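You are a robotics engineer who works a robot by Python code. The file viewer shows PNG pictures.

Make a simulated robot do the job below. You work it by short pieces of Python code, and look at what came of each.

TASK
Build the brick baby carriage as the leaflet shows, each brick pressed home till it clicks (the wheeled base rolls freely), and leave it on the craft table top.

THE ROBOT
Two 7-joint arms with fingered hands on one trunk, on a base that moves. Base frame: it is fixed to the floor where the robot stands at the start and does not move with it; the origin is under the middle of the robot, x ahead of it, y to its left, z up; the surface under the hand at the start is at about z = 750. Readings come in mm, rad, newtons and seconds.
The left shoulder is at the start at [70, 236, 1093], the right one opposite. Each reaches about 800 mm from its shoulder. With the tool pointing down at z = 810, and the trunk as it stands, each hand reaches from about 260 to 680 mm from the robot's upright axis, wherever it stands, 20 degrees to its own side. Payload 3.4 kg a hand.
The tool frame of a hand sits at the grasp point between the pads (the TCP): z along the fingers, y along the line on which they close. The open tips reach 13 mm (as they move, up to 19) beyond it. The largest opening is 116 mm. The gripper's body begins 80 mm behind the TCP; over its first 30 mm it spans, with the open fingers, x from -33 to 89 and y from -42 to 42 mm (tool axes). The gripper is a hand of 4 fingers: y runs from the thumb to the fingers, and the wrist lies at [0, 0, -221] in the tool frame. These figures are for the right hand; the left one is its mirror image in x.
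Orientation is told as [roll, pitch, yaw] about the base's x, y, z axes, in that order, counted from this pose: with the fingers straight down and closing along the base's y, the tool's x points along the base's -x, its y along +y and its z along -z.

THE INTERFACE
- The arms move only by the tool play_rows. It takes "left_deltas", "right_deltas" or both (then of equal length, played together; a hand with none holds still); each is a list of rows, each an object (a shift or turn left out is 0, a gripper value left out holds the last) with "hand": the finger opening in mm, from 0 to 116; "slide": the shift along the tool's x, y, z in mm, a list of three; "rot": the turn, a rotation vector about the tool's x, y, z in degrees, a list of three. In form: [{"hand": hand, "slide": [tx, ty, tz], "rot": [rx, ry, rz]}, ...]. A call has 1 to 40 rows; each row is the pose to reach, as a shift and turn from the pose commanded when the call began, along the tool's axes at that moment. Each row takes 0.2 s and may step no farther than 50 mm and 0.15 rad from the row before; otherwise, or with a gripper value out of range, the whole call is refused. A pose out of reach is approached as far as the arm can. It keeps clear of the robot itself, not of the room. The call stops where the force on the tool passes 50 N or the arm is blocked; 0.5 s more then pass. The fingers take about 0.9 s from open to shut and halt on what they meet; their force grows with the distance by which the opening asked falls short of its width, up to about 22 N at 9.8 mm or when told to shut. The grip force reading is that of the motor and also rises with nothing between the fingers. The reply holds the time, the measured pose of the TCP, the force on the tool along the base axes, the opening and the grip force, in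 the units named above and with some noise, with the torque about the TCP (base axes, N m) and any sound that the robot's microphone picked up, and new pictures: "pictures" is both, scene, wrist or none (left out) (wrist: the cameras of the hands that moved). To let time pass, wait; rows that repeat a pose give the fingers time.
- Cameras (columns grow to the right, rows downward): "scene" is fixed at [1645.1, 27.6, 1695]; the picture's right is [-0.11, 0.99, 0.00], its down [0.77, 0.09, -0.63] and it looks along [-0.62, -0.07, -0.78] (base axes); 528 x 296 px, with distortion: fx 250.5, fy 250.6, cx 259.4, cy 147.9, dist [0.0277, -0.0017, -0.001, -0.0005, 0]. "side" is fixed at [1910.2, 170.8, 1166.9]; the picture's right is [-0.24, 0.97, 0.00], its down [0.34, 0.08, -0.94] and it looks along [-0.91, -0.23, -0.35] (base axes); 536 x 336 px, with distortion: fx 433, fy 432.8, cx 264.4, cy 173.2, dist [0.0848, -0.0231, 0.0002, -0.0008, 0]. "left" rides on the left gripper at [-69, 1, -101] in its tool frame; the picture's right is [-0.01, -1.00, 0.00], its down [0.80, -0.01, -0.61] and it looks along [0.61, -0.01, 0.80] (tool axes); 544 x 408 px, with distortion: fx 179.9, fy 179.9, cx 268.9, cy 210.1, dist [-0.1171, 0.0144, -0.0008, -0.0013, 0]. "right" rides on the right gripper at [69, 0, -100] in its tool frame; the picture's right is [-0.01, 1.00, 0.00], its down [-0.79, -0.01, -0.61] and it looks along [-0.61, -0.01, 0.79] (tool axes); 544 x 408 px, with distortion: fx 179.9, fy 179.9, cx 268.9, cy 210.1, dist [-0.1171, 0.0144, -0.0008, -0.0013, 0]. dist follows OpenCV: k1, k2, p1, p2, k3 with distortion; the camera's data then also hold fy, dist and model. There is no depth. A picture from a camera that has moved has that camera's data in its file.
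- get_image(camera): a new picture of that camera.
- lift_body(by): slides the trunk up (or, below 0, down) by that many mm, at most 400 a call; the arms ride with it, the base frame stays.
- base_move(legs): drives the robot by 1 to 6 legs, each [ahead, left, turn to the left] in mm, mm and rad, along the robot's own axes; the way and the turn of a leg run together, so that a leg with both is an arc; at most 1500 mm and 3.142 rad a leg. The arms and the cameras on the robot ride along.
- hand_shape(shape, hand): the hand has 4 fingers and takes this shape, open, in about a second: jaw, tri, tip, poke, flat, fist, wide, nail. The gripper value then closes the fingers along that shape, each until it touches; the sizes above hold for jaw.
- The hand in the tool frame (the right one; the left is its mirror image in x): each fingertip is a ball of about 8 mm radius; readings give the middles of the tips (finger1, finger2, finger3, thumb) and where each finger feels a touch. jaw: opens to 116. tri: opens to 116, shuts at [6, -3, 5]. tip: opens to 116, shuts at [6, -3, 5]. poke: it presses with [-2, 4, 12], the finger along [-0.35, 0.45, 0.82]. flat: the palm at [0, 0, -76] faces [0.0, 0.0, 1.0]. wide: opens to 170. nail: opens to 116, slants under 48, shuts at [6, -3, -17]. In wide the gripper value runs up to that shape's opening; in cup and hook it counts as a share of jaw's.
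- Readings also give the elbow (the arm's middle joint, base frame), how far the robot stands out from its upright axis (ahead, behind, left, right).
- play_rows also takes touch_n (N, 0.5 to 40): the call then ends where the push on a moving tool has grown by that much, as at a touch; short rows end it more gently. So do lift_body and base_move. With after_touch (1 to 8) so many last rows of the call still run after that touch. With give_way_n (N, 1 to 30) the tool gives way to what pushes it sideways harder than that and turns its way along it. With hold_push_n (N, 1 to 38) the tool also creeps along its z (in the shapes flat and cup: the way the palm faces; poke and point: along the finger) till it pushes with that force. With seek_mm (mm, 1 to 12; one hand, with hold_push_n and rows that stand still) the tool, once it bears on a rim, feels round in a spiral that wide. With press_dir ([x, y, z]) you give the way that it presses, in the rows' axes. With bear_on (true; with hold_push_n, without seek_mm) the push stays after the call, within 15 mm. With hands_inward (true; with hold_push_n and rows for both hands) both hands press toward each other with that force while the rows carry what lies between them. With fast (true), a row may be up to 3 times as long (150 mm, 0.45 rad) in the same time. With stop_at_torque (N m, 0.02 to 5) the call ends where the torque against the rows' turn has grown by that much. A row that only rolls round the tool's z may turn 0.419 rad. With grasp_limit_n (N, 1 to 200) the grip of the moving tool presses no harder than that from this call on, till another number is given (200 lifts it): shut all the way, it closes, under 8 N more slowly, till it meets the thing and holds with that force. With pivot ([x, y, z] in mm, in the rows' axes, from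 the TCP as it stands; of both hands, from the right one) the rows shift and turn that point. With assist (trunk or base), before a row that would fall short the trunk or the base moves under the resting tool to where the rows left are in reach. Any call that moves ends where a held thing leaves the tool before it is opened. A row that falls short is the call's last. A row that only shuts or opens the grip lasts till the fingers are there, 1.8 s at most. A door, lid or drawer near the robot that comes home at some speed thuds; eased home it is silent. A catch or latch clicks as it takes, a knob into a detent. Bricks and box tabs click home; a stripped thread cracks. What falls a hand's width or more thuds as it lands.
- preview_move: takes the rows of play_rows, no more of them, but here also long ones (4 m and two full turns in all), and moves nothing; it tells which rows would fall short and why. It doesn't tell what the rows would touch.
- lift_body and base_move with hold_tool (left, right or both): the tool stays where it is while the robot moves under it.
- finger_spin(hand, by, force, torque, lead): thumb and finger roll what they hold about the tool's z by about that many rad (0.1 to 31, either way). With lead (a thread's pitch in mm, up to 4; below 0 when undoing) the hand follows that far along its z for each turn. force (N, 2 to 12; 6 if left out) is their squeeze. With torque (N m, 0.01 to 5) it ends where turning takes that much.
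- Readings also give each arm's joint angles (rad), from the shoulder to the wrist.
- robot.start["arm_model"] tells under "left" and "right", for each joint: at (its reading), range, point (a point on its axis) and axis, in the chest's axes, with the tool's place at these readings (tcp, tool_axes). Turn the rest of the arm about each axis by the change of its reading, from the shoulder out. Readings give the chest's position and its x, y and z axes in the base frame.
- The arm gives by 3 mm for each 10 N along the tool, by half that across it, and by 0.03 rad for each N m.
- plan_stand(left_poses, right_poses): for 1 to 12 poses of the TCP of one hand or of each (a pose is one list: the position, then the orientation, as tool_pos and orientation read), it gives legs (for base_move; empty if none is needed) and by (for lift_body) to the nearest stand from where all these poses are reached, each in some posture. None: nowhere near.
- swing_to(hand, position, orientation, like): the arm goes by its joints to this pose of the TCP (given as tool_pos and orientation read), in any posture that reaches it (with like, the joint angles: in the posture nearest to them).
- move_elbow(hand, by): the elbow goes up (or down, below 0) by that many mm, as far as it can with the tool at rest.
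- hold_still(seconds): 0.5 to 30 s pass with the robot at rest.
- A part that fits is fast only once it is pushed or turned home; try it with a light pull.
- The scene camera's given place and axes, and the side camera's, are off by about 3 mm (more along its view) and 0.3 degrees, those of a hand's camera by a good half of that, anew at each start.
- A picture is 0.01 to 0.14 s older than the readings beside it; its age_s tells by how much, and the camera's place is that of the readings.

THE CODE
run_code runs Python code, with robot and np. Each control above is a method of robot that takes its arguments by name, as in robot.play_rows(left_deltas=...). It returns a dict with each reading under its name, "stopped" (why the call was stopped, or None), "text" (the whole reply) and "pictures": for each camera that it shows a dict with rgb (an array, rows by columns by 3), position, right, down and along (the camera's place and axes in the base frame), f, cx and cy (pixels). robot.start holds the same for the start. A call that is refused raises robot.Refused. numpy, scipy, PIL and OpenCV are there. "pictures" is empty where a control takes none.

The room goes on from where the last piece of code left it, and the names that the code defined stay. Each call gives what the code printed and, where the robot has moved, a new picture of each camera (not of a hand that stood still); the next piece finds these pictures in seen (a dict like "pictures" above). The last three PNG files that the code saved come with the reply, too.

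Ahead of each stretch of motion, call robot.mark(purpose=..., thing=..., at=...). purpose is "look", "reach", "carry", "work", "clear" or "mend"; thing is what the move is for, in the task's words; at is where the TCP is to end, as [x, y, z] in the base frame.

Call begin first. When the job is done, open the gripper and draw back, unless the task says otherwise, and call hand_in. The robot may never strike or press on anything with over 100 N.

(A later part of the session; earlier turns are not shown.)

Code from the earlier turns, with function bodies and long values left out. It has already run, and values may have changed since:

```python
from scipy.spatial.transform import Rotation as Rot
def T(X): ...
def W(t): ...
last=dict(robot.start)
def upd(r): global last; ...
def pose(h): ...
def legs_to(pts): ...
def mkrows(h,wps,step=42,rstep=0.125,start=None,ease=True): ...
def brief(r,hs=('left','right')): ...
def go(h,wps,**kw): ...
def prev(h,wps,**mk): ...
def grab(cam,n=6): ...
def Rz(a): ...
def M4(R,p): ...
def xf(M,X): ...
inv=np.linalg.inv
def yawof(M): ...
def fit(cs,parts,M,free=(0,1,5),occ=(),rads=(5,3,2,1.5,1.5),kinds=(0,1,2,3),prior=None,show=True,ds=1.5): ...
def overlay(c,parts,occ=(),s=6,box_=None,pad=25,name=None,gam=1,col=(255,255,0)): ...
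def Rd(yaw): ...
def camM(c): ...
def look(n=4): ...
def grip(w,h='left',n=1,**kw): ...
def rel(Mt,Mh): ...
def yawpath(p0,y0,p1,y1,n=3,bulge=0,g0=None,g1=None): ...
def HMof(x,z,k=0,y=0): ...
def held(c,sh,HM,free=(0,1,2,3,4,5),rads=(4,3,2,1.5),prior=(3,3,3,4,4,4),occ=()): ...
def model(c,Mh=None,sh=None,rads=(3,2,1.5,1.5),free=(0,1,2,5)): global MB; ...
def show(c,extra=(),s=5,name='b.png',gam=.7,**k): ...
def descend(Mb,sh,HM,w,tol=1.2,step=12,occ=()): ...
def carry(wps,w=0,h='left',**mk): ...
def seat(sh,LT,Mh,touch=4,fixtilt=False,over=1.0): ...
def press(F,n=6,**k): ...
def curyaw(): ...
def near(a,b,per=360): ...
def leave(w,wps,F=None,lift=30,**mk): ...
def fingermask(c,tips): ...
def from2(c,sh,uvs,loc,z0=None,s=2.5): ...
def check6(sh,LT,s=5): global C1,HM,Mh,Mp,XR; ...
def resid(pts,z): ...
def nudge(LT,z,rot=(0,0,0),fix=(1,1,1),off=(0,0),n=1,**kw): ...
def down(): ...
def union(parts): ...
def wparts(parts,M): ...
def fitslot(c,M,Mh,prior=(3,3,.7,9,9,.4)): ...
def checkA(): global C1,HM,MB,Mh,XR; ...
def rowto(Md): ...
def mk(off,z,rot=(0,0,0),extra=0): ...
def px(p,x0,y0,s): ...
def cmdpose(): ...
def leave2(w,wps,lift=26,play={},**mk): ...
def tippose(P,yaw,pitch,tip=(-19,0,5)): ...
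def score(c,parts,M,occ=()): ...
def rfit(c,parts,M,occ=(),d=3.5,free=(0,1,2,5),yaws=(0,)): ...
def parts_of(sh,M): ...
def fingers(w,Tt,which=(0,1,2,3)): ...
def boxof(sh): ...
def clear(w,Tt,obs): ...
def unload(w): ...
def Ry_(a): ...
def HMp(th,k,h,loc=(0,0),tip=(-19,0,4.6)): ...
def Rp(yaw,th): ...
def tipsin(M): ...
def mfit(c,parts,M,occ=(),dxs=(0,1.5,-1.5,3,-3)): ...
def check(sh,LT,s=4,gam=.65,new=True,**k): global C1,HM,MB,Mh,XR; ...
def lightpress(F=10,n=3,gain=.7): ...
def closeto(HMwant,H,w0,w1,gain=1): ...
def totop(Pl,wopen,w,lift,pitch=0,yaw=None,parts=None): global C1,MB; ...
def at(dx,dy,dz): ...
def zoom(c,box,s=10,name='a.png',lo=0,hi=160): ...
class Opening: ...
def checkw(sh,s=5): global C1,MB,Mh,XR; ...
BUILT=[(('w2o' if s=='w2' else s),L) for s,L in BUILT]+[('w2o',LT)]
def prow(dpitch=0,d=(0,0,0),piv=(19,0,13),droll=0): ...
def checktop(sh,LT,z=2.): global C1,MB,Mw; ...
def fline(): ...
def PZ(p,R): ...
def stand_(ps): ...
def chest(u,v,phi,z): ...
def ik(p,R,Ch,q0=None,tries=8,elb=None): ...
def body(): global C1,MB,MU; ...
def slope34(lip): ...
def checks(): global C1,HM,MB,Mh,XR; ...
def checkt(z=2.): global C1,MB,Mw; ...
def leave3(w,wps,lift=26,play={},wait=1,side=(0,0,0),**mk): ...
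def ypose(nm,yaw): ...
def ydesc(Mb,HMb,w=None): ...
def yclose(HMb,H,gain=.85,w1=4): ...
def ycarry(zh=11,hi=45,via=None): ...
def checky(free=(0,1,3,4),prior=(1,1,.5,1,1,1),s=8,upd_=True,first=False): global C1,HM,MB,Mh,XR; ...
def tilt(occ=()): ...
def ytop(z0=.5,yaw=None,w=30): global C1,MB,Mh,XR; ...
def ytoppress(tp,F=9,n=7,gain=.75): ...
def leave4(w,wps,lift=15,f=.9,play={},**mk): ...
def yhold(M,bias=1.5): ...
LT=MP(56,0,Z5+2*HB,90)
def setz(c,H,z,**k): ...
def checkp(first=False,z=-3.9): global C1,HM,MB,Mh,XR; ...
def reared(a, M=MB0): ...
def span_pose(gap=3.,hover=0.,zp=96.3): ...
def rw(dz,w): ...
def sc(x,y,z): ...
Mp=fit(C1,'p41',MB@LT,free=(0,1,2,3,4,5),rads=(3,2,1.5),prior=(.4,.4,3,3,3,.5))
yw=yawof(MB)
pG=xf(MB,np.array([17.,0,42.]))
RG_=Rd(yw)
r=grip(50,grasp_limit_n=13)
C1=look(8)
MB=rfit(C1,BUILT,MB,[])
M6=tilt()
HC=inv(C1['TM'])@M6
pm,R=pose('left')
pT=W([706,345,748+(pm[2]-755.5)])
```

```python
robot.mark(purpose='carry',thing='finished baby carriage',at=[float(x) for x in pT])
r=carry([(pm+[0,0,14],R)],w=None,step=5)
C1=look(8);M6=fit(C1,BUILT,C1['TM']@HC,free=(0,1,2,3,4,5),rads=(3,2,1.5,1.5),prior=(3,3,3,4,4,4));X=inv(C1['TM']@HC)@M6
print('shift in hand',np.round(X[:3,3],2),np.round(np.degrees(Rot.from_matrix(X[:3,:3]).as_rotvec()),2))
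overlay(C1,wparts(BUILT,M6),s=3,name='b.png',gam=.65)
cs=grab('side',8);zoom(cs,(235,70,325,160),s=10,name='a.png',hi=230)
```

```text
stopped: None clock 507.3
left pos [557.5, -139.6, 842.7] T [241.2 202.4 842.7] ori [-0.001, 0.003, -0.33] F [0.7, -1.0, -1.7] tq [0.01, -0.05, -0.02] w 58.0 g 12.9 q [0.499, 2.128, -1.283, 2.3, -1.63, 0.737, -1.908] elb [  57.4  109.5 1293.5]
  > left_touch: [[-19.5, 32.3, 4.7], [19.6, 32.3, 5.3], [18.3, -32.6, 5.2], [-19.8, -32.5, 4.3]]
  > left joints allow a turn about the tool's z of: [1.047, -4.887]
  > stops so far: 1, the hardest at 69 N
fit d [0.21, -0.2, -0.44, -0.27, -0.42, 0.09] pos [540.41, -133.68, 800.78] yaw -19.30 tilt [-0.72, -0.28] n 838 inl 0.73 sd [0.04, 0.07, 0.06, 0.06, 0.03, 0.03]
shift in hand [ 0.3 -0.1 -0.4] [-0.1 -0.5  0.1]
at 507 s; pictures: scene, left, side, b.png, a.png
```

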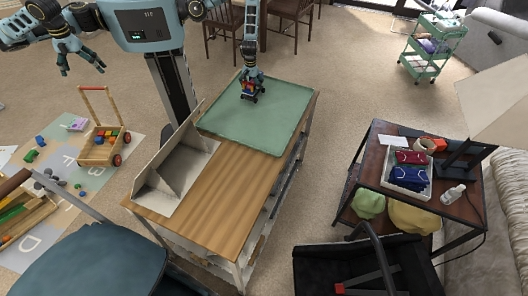

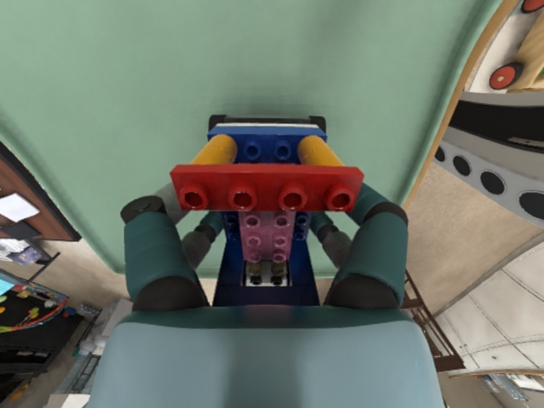

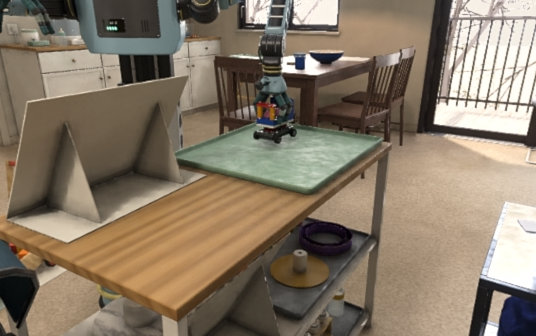

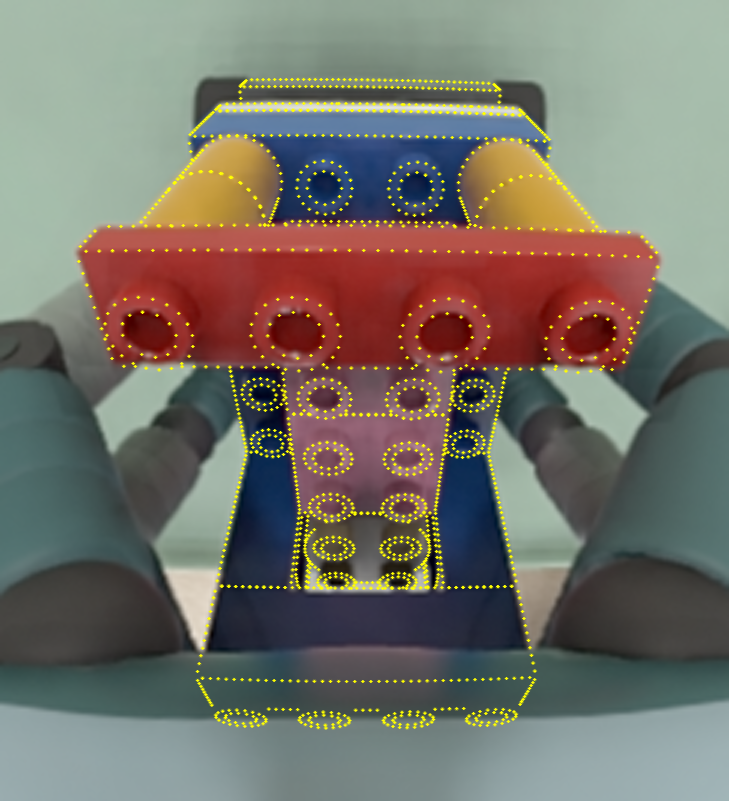

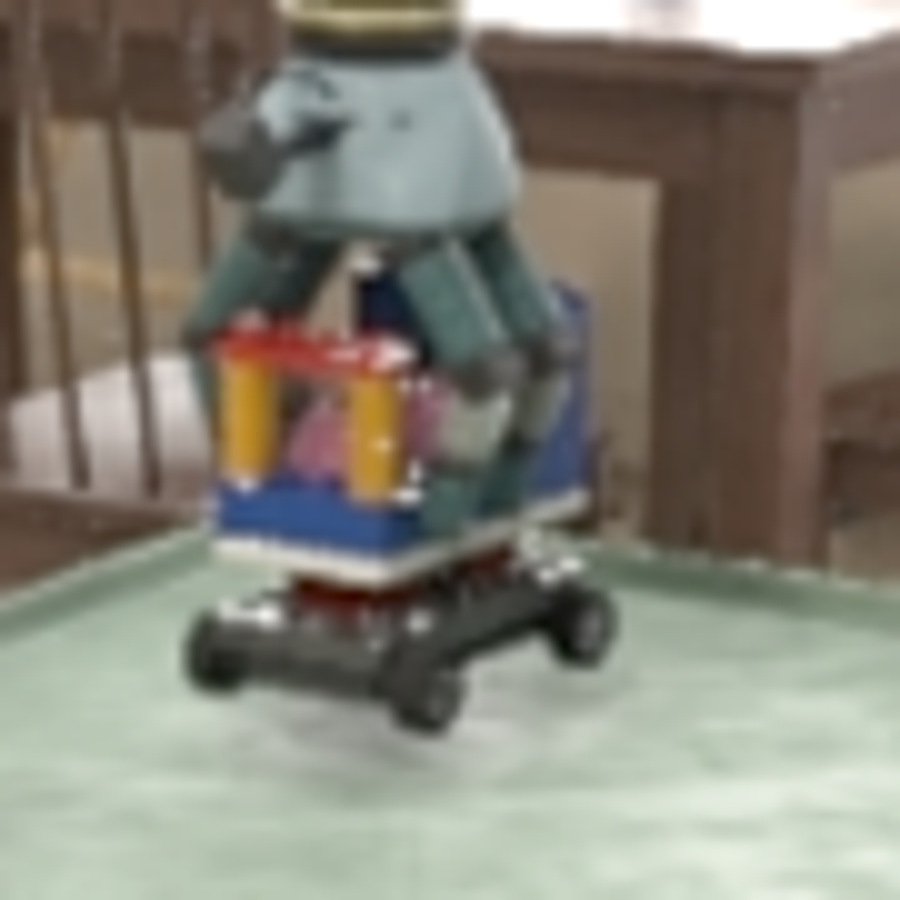

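```python
Rk=Rd(yawof(MB)+.6)
wps=[(W([262,222,866]),Rk),(W([390,335,876]),Rk)]
pv_=prev('left',wps,step=26)
if 'every row is in reach' in pv_['text']:
    r=carry(wps,w=None,step=26)
    if r['stopped'] is None and 'heard' not in r['text']:
        r=upd(robot.base_move(legs=legs_to([(321.4+175,-300,None)])));brief(r,('left',));print(T([*r['robot x, y, heading'][:2],0]),r['robot x, y, heading'])
C1=look(8);M6=fit(C1,BUILT,C1['TM']@HC,free=(0,1,2,3,4,5),rads=(3,2,1.5,1.5),prior=(3,3,3,4,4,4));X=inv(C1['TM']@HC)@M6
print('shift in hand',np.round(X[:3,3],2),np.round(np.degrees(Rot.from_matrix(X[:3,:3]).as_rotvec()),2))
```

```text
every row is in reach
left fingertips at the last pose, as now bent (base frame): [[772.0, -32.0, 873.0], [736.0, -19.0, 873.0], [712.0, -89.0, 873.0], [748.0, -102.0, 874.0]]
stopped: None clock 509.6
left pos [742.1, -60.5, 878.0] T [391.6 335.4 878. ] ori [-0.003, 0.003, -0.33] F [-0.2, 1.1, -2.5] tq [0.01, -0.02, 0.02] w 57.9 g 13.3 q [0.623, 1.442, -0.785, 1.662, -1.689, 1.424, -2.009] elb [ 127.9  184.  1147.2]
  > left_touch: [[-18.8, 31.9, 5.6], [19.5, 31.5, 4.9], [19.4, -31.3, 5.1], [-18.5, -30.9, 3.8]]
  > left joints allow a turn about the tool's z of: [0.873, -4.887]
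  > stops so far: 1, the hardest at 69 N
stopped: None clock 511.9
left pos [906.5, -116.1, 877.1] T [565.1 334.3 877.1] ori [-0.001, 0.0, -0.33] F [0.5, 0.2, -2.1] tq [0.04, -0.05, 0.0] w 57.9 g 13.3 q [0.623, 1.44, -0.785, 1.66, -1.693, 1.424, -2.009] elb [ 303.5  178.4 1148.8]
  > left_touch: [[-18.9, 31.5, 6.2], [18.8, 32.2, 4.4], [18.4, -31.3, 5.5], [-19.4, -32.4, 4.0]]
  > stops so far: 1, the hardest at 69 N
[ 493.2 -298.8    0. ] [639.4, -694.5, 0.286]
fit d [0.45, -0.21, -0.56, -0.38, -0.71, 0.12] pos [889.76, -110.23, 835.01] yaw -19.28 tilt [-1.16, -0.12] n 857 inl 0.74 sd [0.04, 0.07, 0.06, 0.07, 0.03, 0.03]
shift in hand [ 0.5 -0.1 -0.6] [-0.1 -0.8  0.1]
at 512 s; pictures: scene, right, left, side
```

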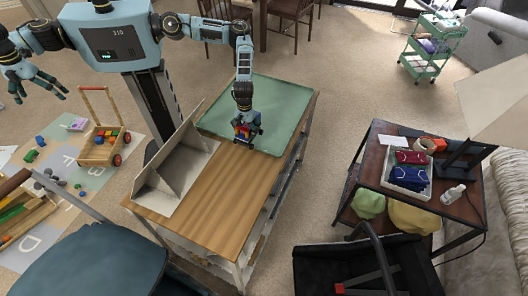

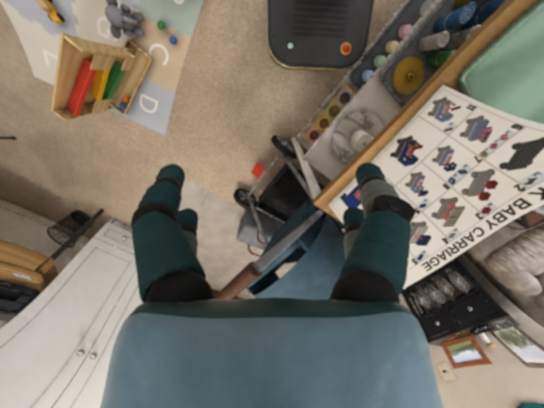

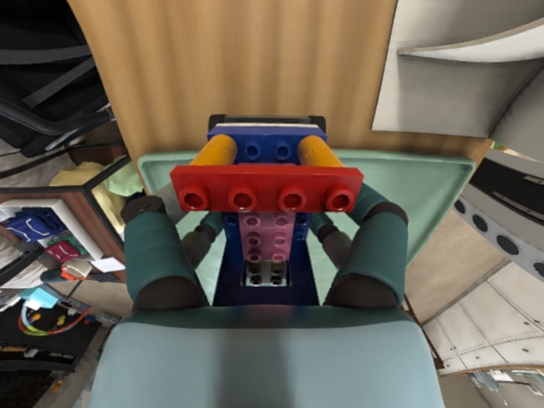

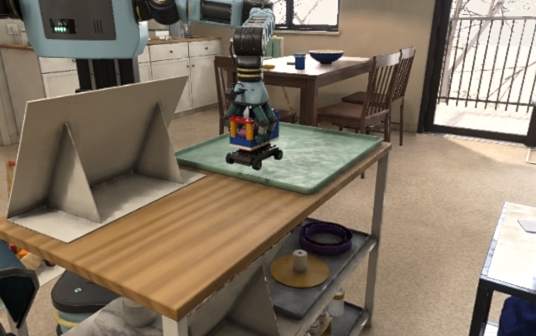

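```python
pm,R=pose('left');Rl=Rot.from_rotvec(M6[:3,1]*.7,degrees=True).as_matrix()@Rk
wps=[(W([672,340,874]),Rl),(W([702,340,852]),Rl),(W([706,340,830]),Rl)]
pv_=prev('left',wps+[(W([706,340,812]),Rl)],step=24)
if 'every row is in reach' in pv_['text']:
    r=carry(wps,w=None,step=24)
    R=pose('left')[1]
    rows=[{'slide':[float(x) for x in R.T@np.array([0,0,-z])]} for z in np.arange(1.5,16,1.5)]
    r=upd(robot.play_rows(left_deltas=rows,touch_n=2.0));brief(r,('left',))
C1=look(8);M6=fit(C1,BUILT,C1['TM']@HC,free=(0,1,2,3,4,5),rads=(3,2,1.5,1.5),prior=(3,3,3,4,4,4));X=inv(C1['TM']@HC)@M6
print('shift in hand',np.round(X[:3,3],2),np.round(np.degrees(Rot.from_matrix(X[:3,:3]).as_rotvec()),2))
cs=grab('side',8);zoom(cs,(170,110,290,220),s=8,name='a.png',hi=230)
```

```text
every row is in reach
left fingertips at the last pose, as now bent (base frame): [[1072.0, -125.0, 807.0], [1036.0, -113.0, 808.0], [1012.0, -183.0, 808.0], [1048.0, -195.0, 808.0]]
stopped: None clock 514.1
left pos [1042.9, -153.7, 829.8] T [706.4 341.4 829.8] ori [-0.003, 0.018, -0.328] F [-0.2, -1.0, -1.9] tq [-0.08, -0.04, 0.0] w 57.8 g 12.9 q [0.913, 0.845, -0.89, 1.157, -2.021, 1.553, -2.019] elb [ 445.5  186.2 1075.4]
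  > left_touch: [[-19.5, 31.8, 5.3], [19.5, 31.9, 4.7], [18.8, -30.5, 5.5], [-18.6, -31.9, 4.4]]
  > left joints allow a turn about the tool's z of: [0.873, -5.236]
  > stops so far: 1, the hardest at 69 N
stopped: stopped in row 7 (left hand): the force on the tool changed by as much as was asked; the commanded pose now lies on the row's line, as far along as the tool got clock 516.1
left pos [1043.0, -153.8, 824.2] T [706.6 341.3 824.2] ori [-0.001, 0.016, -0.329] F [0.3, 0.7, -0.6] tq [-0.1, -0.1, 0.01] w 58.2 g 13.0 q [0.904, 0.841, -0.894, 1.147, -2.023, 1.538, -2.025] elb [ 445.3  184.8 1072. ]
  > left_touch: [[-18.6, 31.4, 5.2], [19.1, 31.6, 5.5], [19.9, -32.8, 5.6], [-18.4, -31.9, 5.0]]
  > left joints allow a turn about the tool's z of: [0.873, -5.236]
  > stops so far: 1, the hardest at 69 N
  > stopped in row 7 (left hand): the force on the tool changed by as much as was asked; the commanded pose now lies on the row's line, as far along as the tool got
fit d [0.18, -0.3, -0.35, -0.0, -0.45, 0.08] pos [1025.36, -147.81, 782.61] yaw -19.26 tilt [-0.04, -0.79] n 827 inl 0.75 sd [0.04, 0.07, 0.06, 0.06, 0.04, 0.03]
shift in hand [ 0.3 -0.2 -0.3] [ 0.1 -0.4  0.1]
at 516 s; pictures: scene, left, side, a.png
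```

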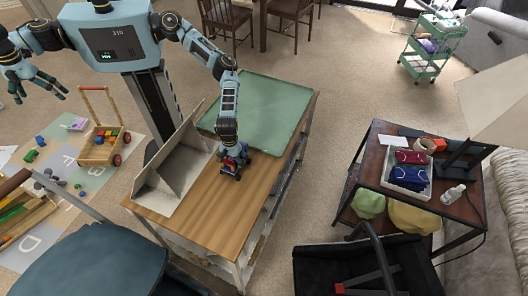

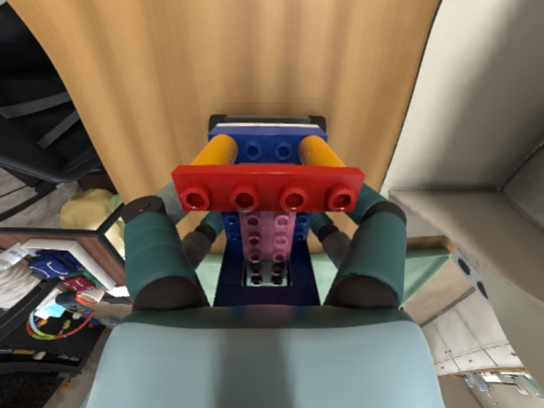

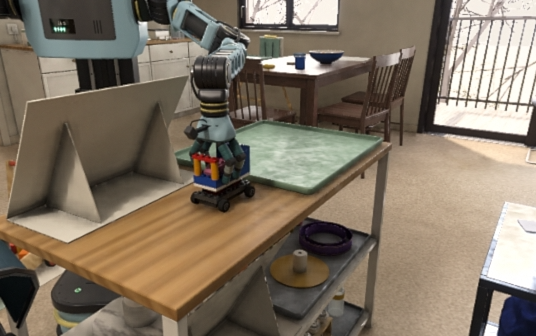

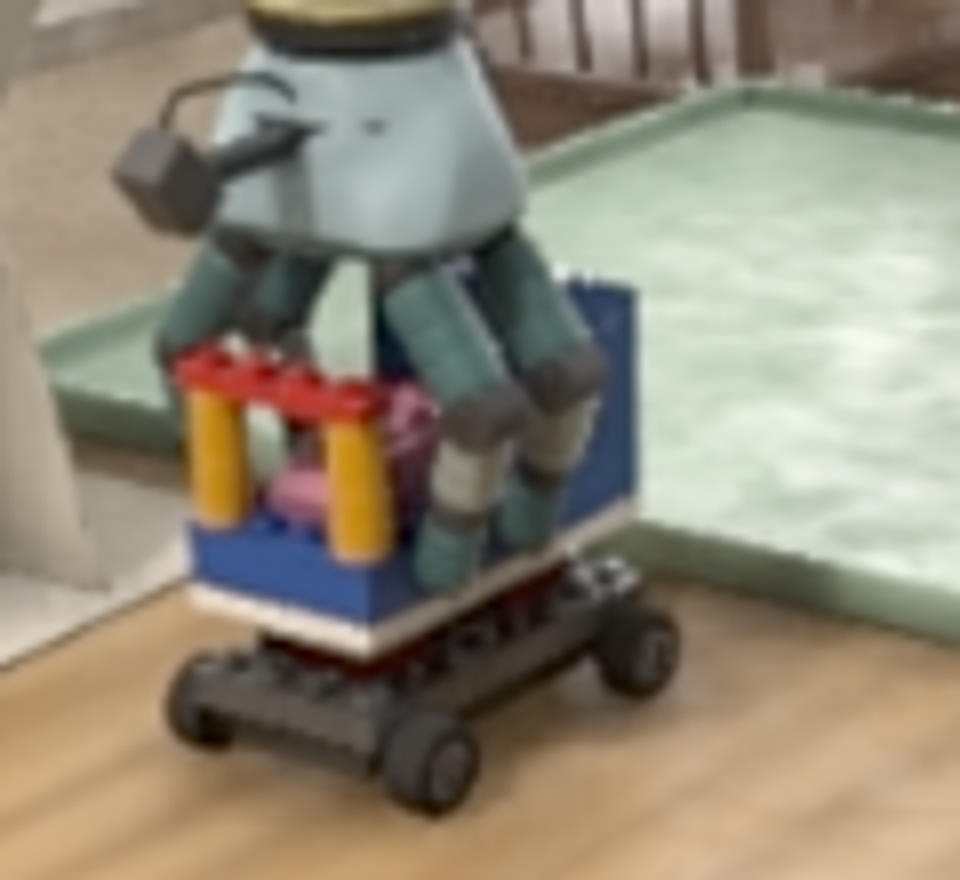

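```python
pm,R=pose('left');pE=W([600,325,975])
robot.mark(purpose='clear',thing='finished baby carriage',at=[float(x) for x in pE])
MBf=M4(Rz(np.radians(yawof(M6))),M6[:3,3])
def rw(dz,w): return {'slide':[float(x) for x in R.T@np.array([0,0,dz])],'hand':float(w)}
pre=[rw(0,68),rw(0,90)]
last['left_gripper_width']=90
rows=mkrows('left',[(pm+[0,0,105],R,100),(pE,R,105)],step=28)
pv_=robot.preview_move(left_deltas=pre+rows);print(pv_['text'])
if 'every row is in reach' in pv_['text']:
    r=upd(robot.play_rows(left_deltas=pre+rows,grasp_limit_n=200));brief(r,('left',))
C1=look(8);MB=rfit(C1,BUILT,MBf,[]);M6=tilt();print('carriage at',T(MB[:3,3]),'set down at',T(MBf[:3,3]))
overlay(C1,wparts(BUILT,M6),s=8,name='b.png',gam=.65)
cs=grab('side',10);zoom(cs,(180,130,275,220),s=11,name='a.png',hi=230)
```

```text
every row is in reach
left fingertips at the last pose, as now bent (base frame): [[965.0, -107.0, 969.0], [929.0, -95.0, 969.0], [905.0, -165.0, 969.0], [941.0, -177.0, 969.0]]
stopped: None clock 519.9
left pos [936.4, -135.5, 973.2] T [599.6 325.2 973.2] ori [-0.001, 0.018, -0.331] F [0.4, 0.4, -0.4] tq [0.0, -0.01, 0.03] w 106.4 g 0.0 q [0.883, 1.34, -0.735, 1.679, -1.707, 1.759, -1.929] elb [ 328.   192.3 1144.4]
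  > left joints allow a turn about the tool's z of: [1.047, -4.887]
  > stops so far: 1, the hardest at 69 N
fit d [-0.02, 0.08, -1.02, 0.0, 0.0, 0.01] pos [1026.06, -147.41, 781.59] yaw -19.07 tilt [0.0, 0.0] n 653 inl 0.77 sd [0.04, 0.03, 0.17, 0.05]
score 0.65
carriage tilt [ 0.6 -0.2 -0.3]
carriage at [688.5 342.1 781.6] set down at [687.9 341.5 782.6]
at 520 s; pictures: scene, left, side, b.png, a.png
```

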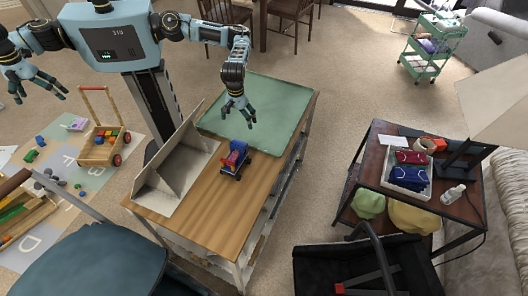

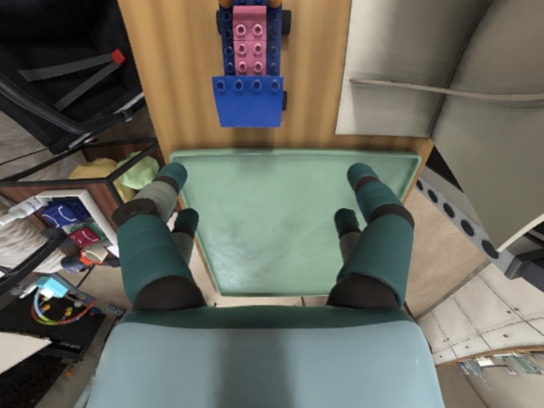

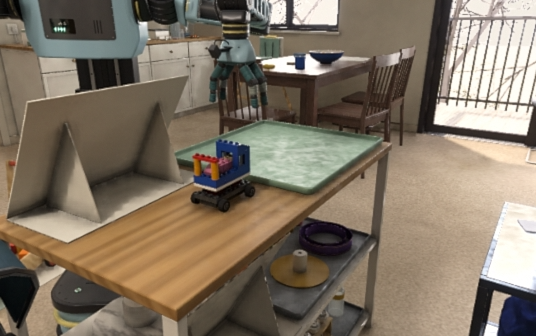

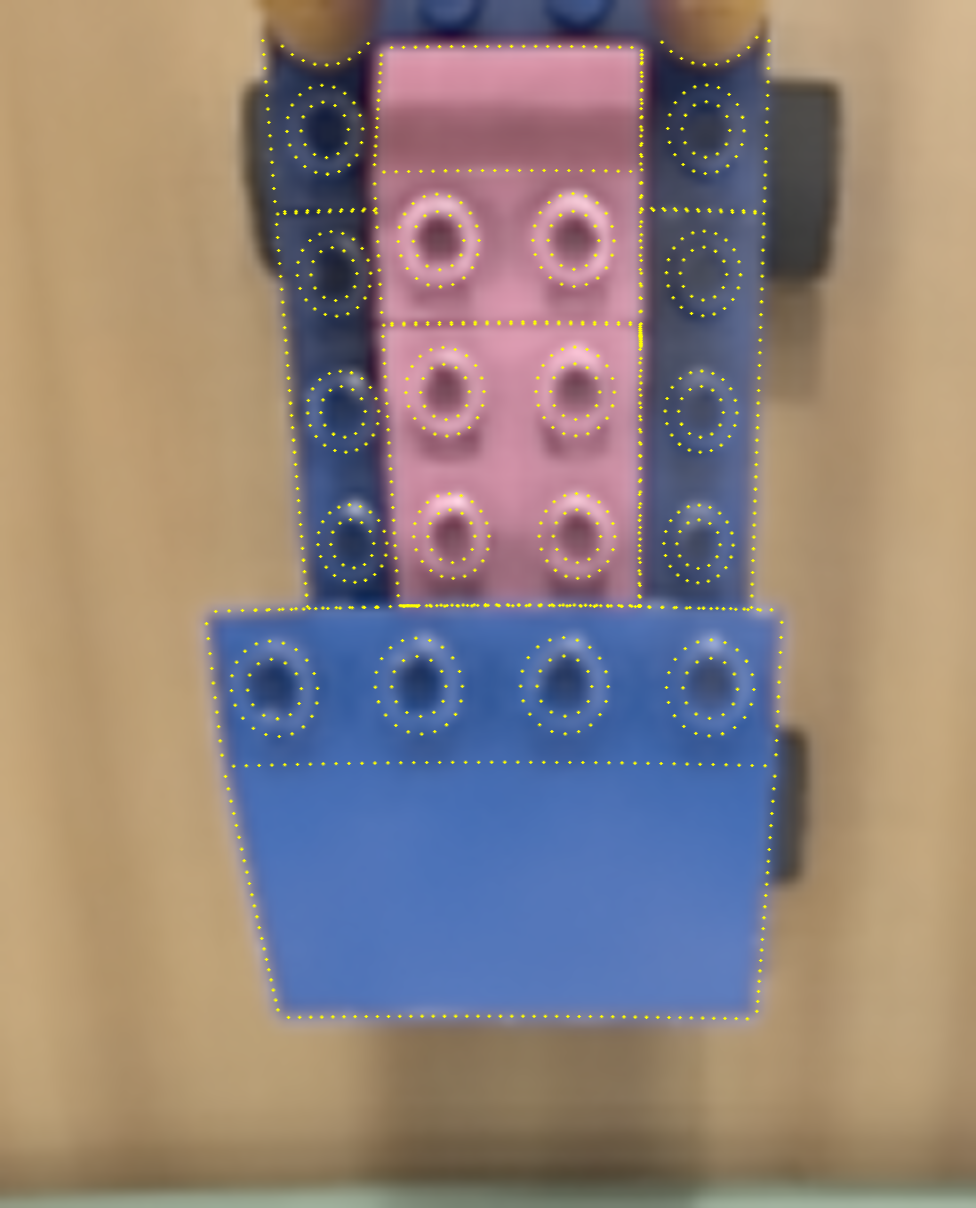

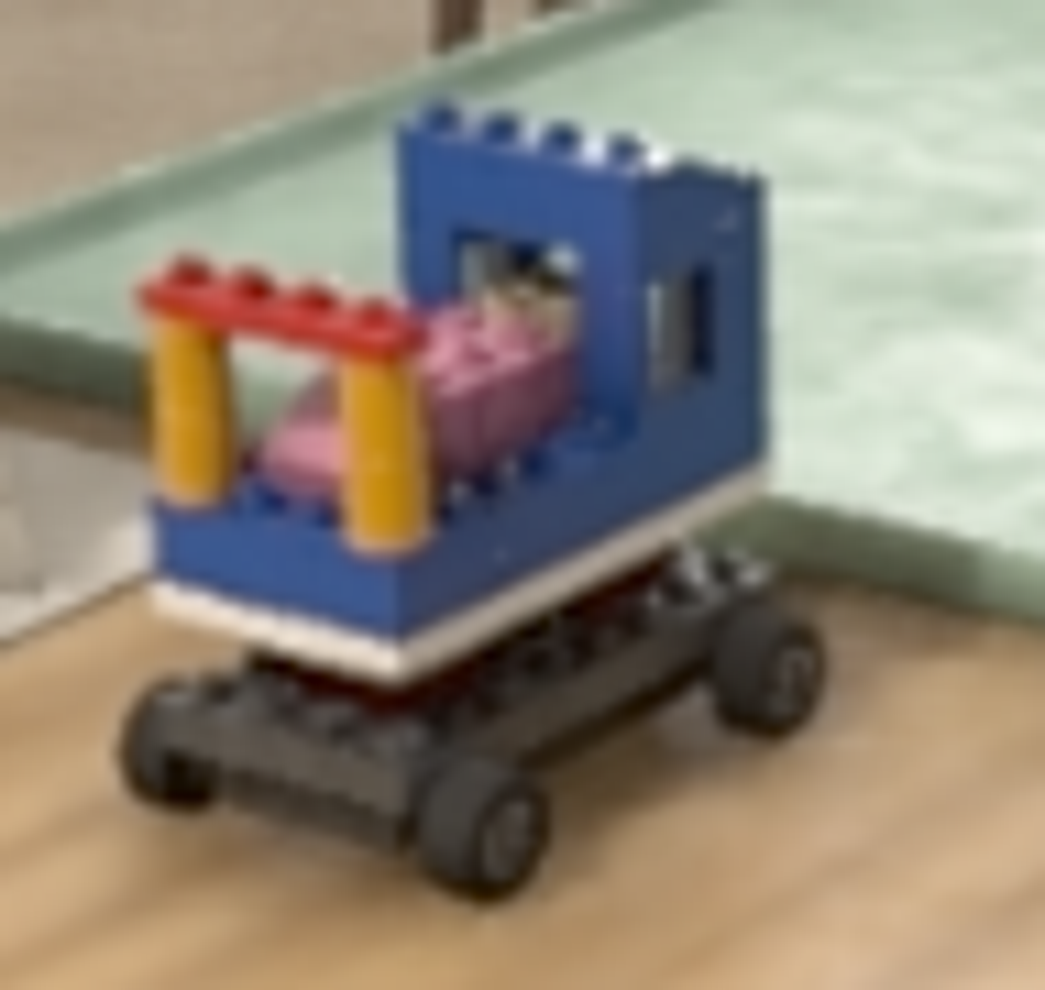

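```python
cr=grab('right',12);zoom(cr,(320,75,544,300),s=6,name='a.png',hi=255)
names=[k for k,v in globals().items() if isinstance(v,dict) and 'rgb' in v];print(names)
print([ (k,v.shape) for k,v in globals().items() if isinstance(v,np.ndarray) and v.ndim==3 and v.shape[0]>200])
import time;time.sleep(2)
C2=look(8);M2=mfit(C2,BUILT,MB,[]);print('moved',np.round(M2[:3,3]-MB[:3,3],2))
```

```text
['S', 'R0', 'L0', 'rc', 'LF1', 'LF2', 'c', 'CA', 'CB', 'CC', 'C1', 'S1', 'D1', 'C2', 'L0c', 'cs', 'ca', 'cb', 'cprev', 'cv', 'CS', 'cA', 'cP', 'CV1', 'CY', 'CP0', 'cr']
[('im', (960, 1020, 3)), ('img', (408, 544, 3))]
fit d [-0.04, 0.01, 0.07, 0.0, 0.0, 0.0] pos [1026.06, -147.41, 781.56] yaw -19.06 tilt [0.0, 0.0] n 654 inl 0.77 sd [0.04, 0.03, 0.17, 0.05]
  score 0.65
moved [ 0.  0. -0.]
at 520 s; pictures: a.png
```

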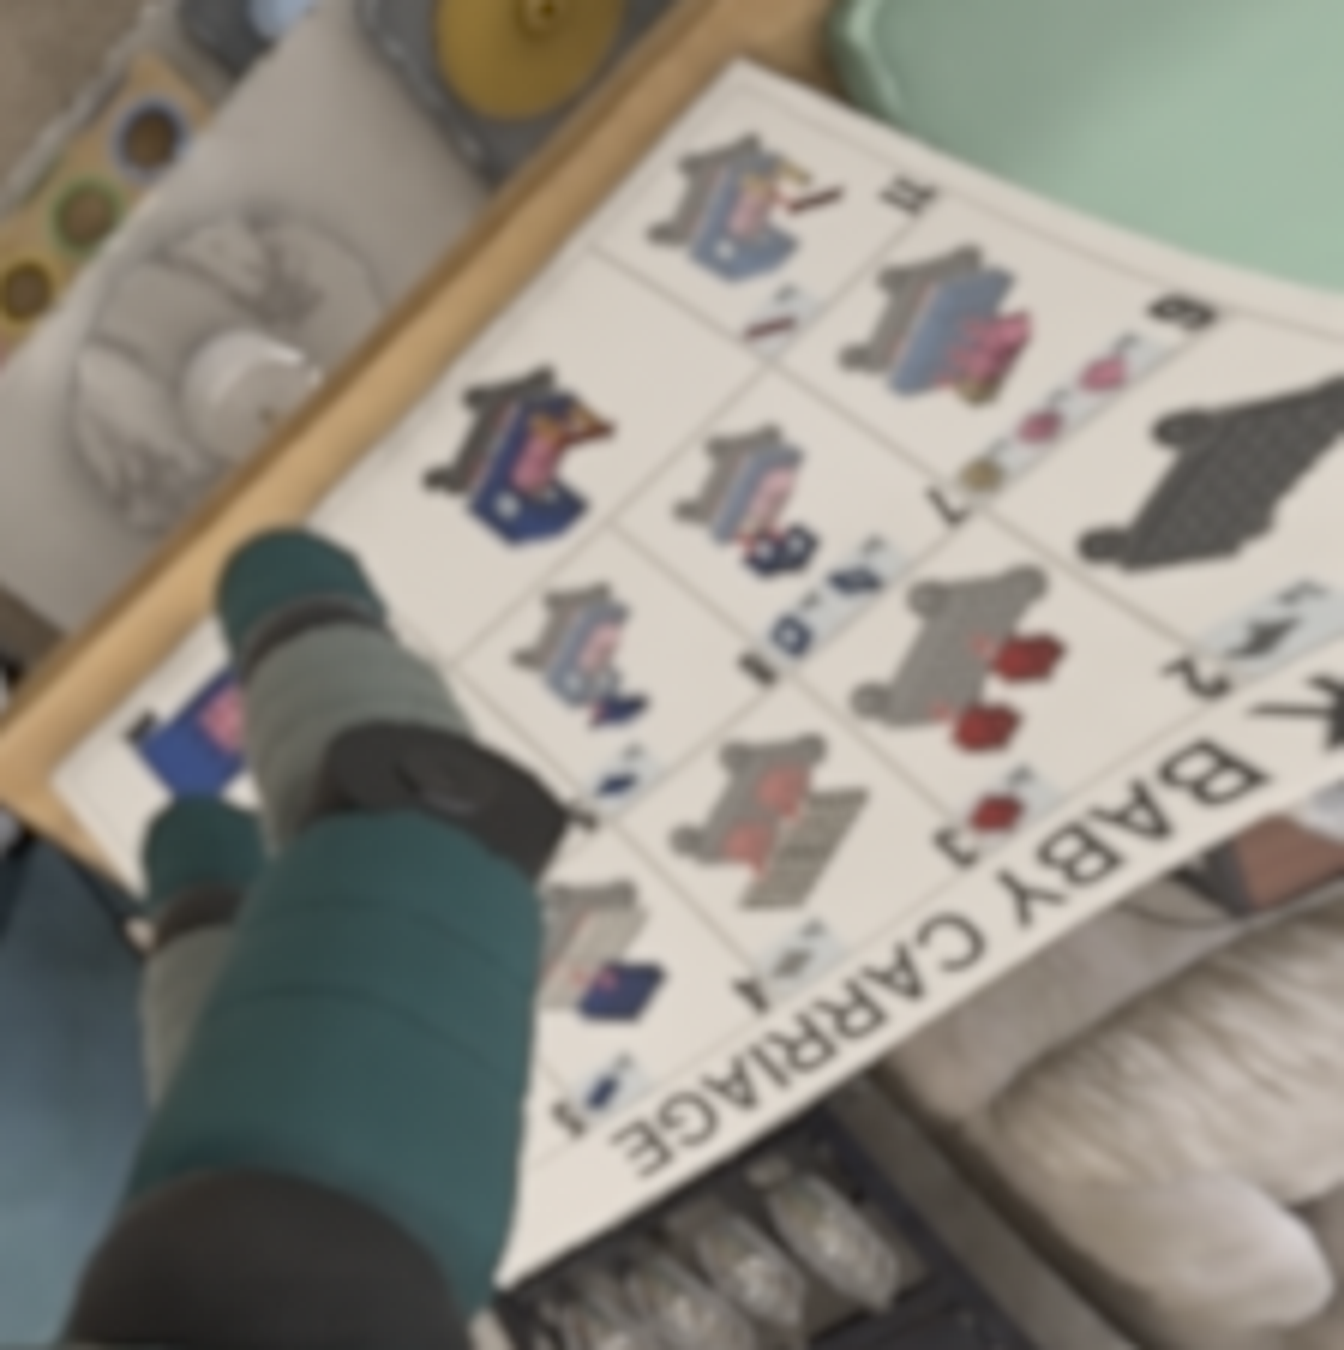

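Request:
hand_in()

```text
Handed in.
```

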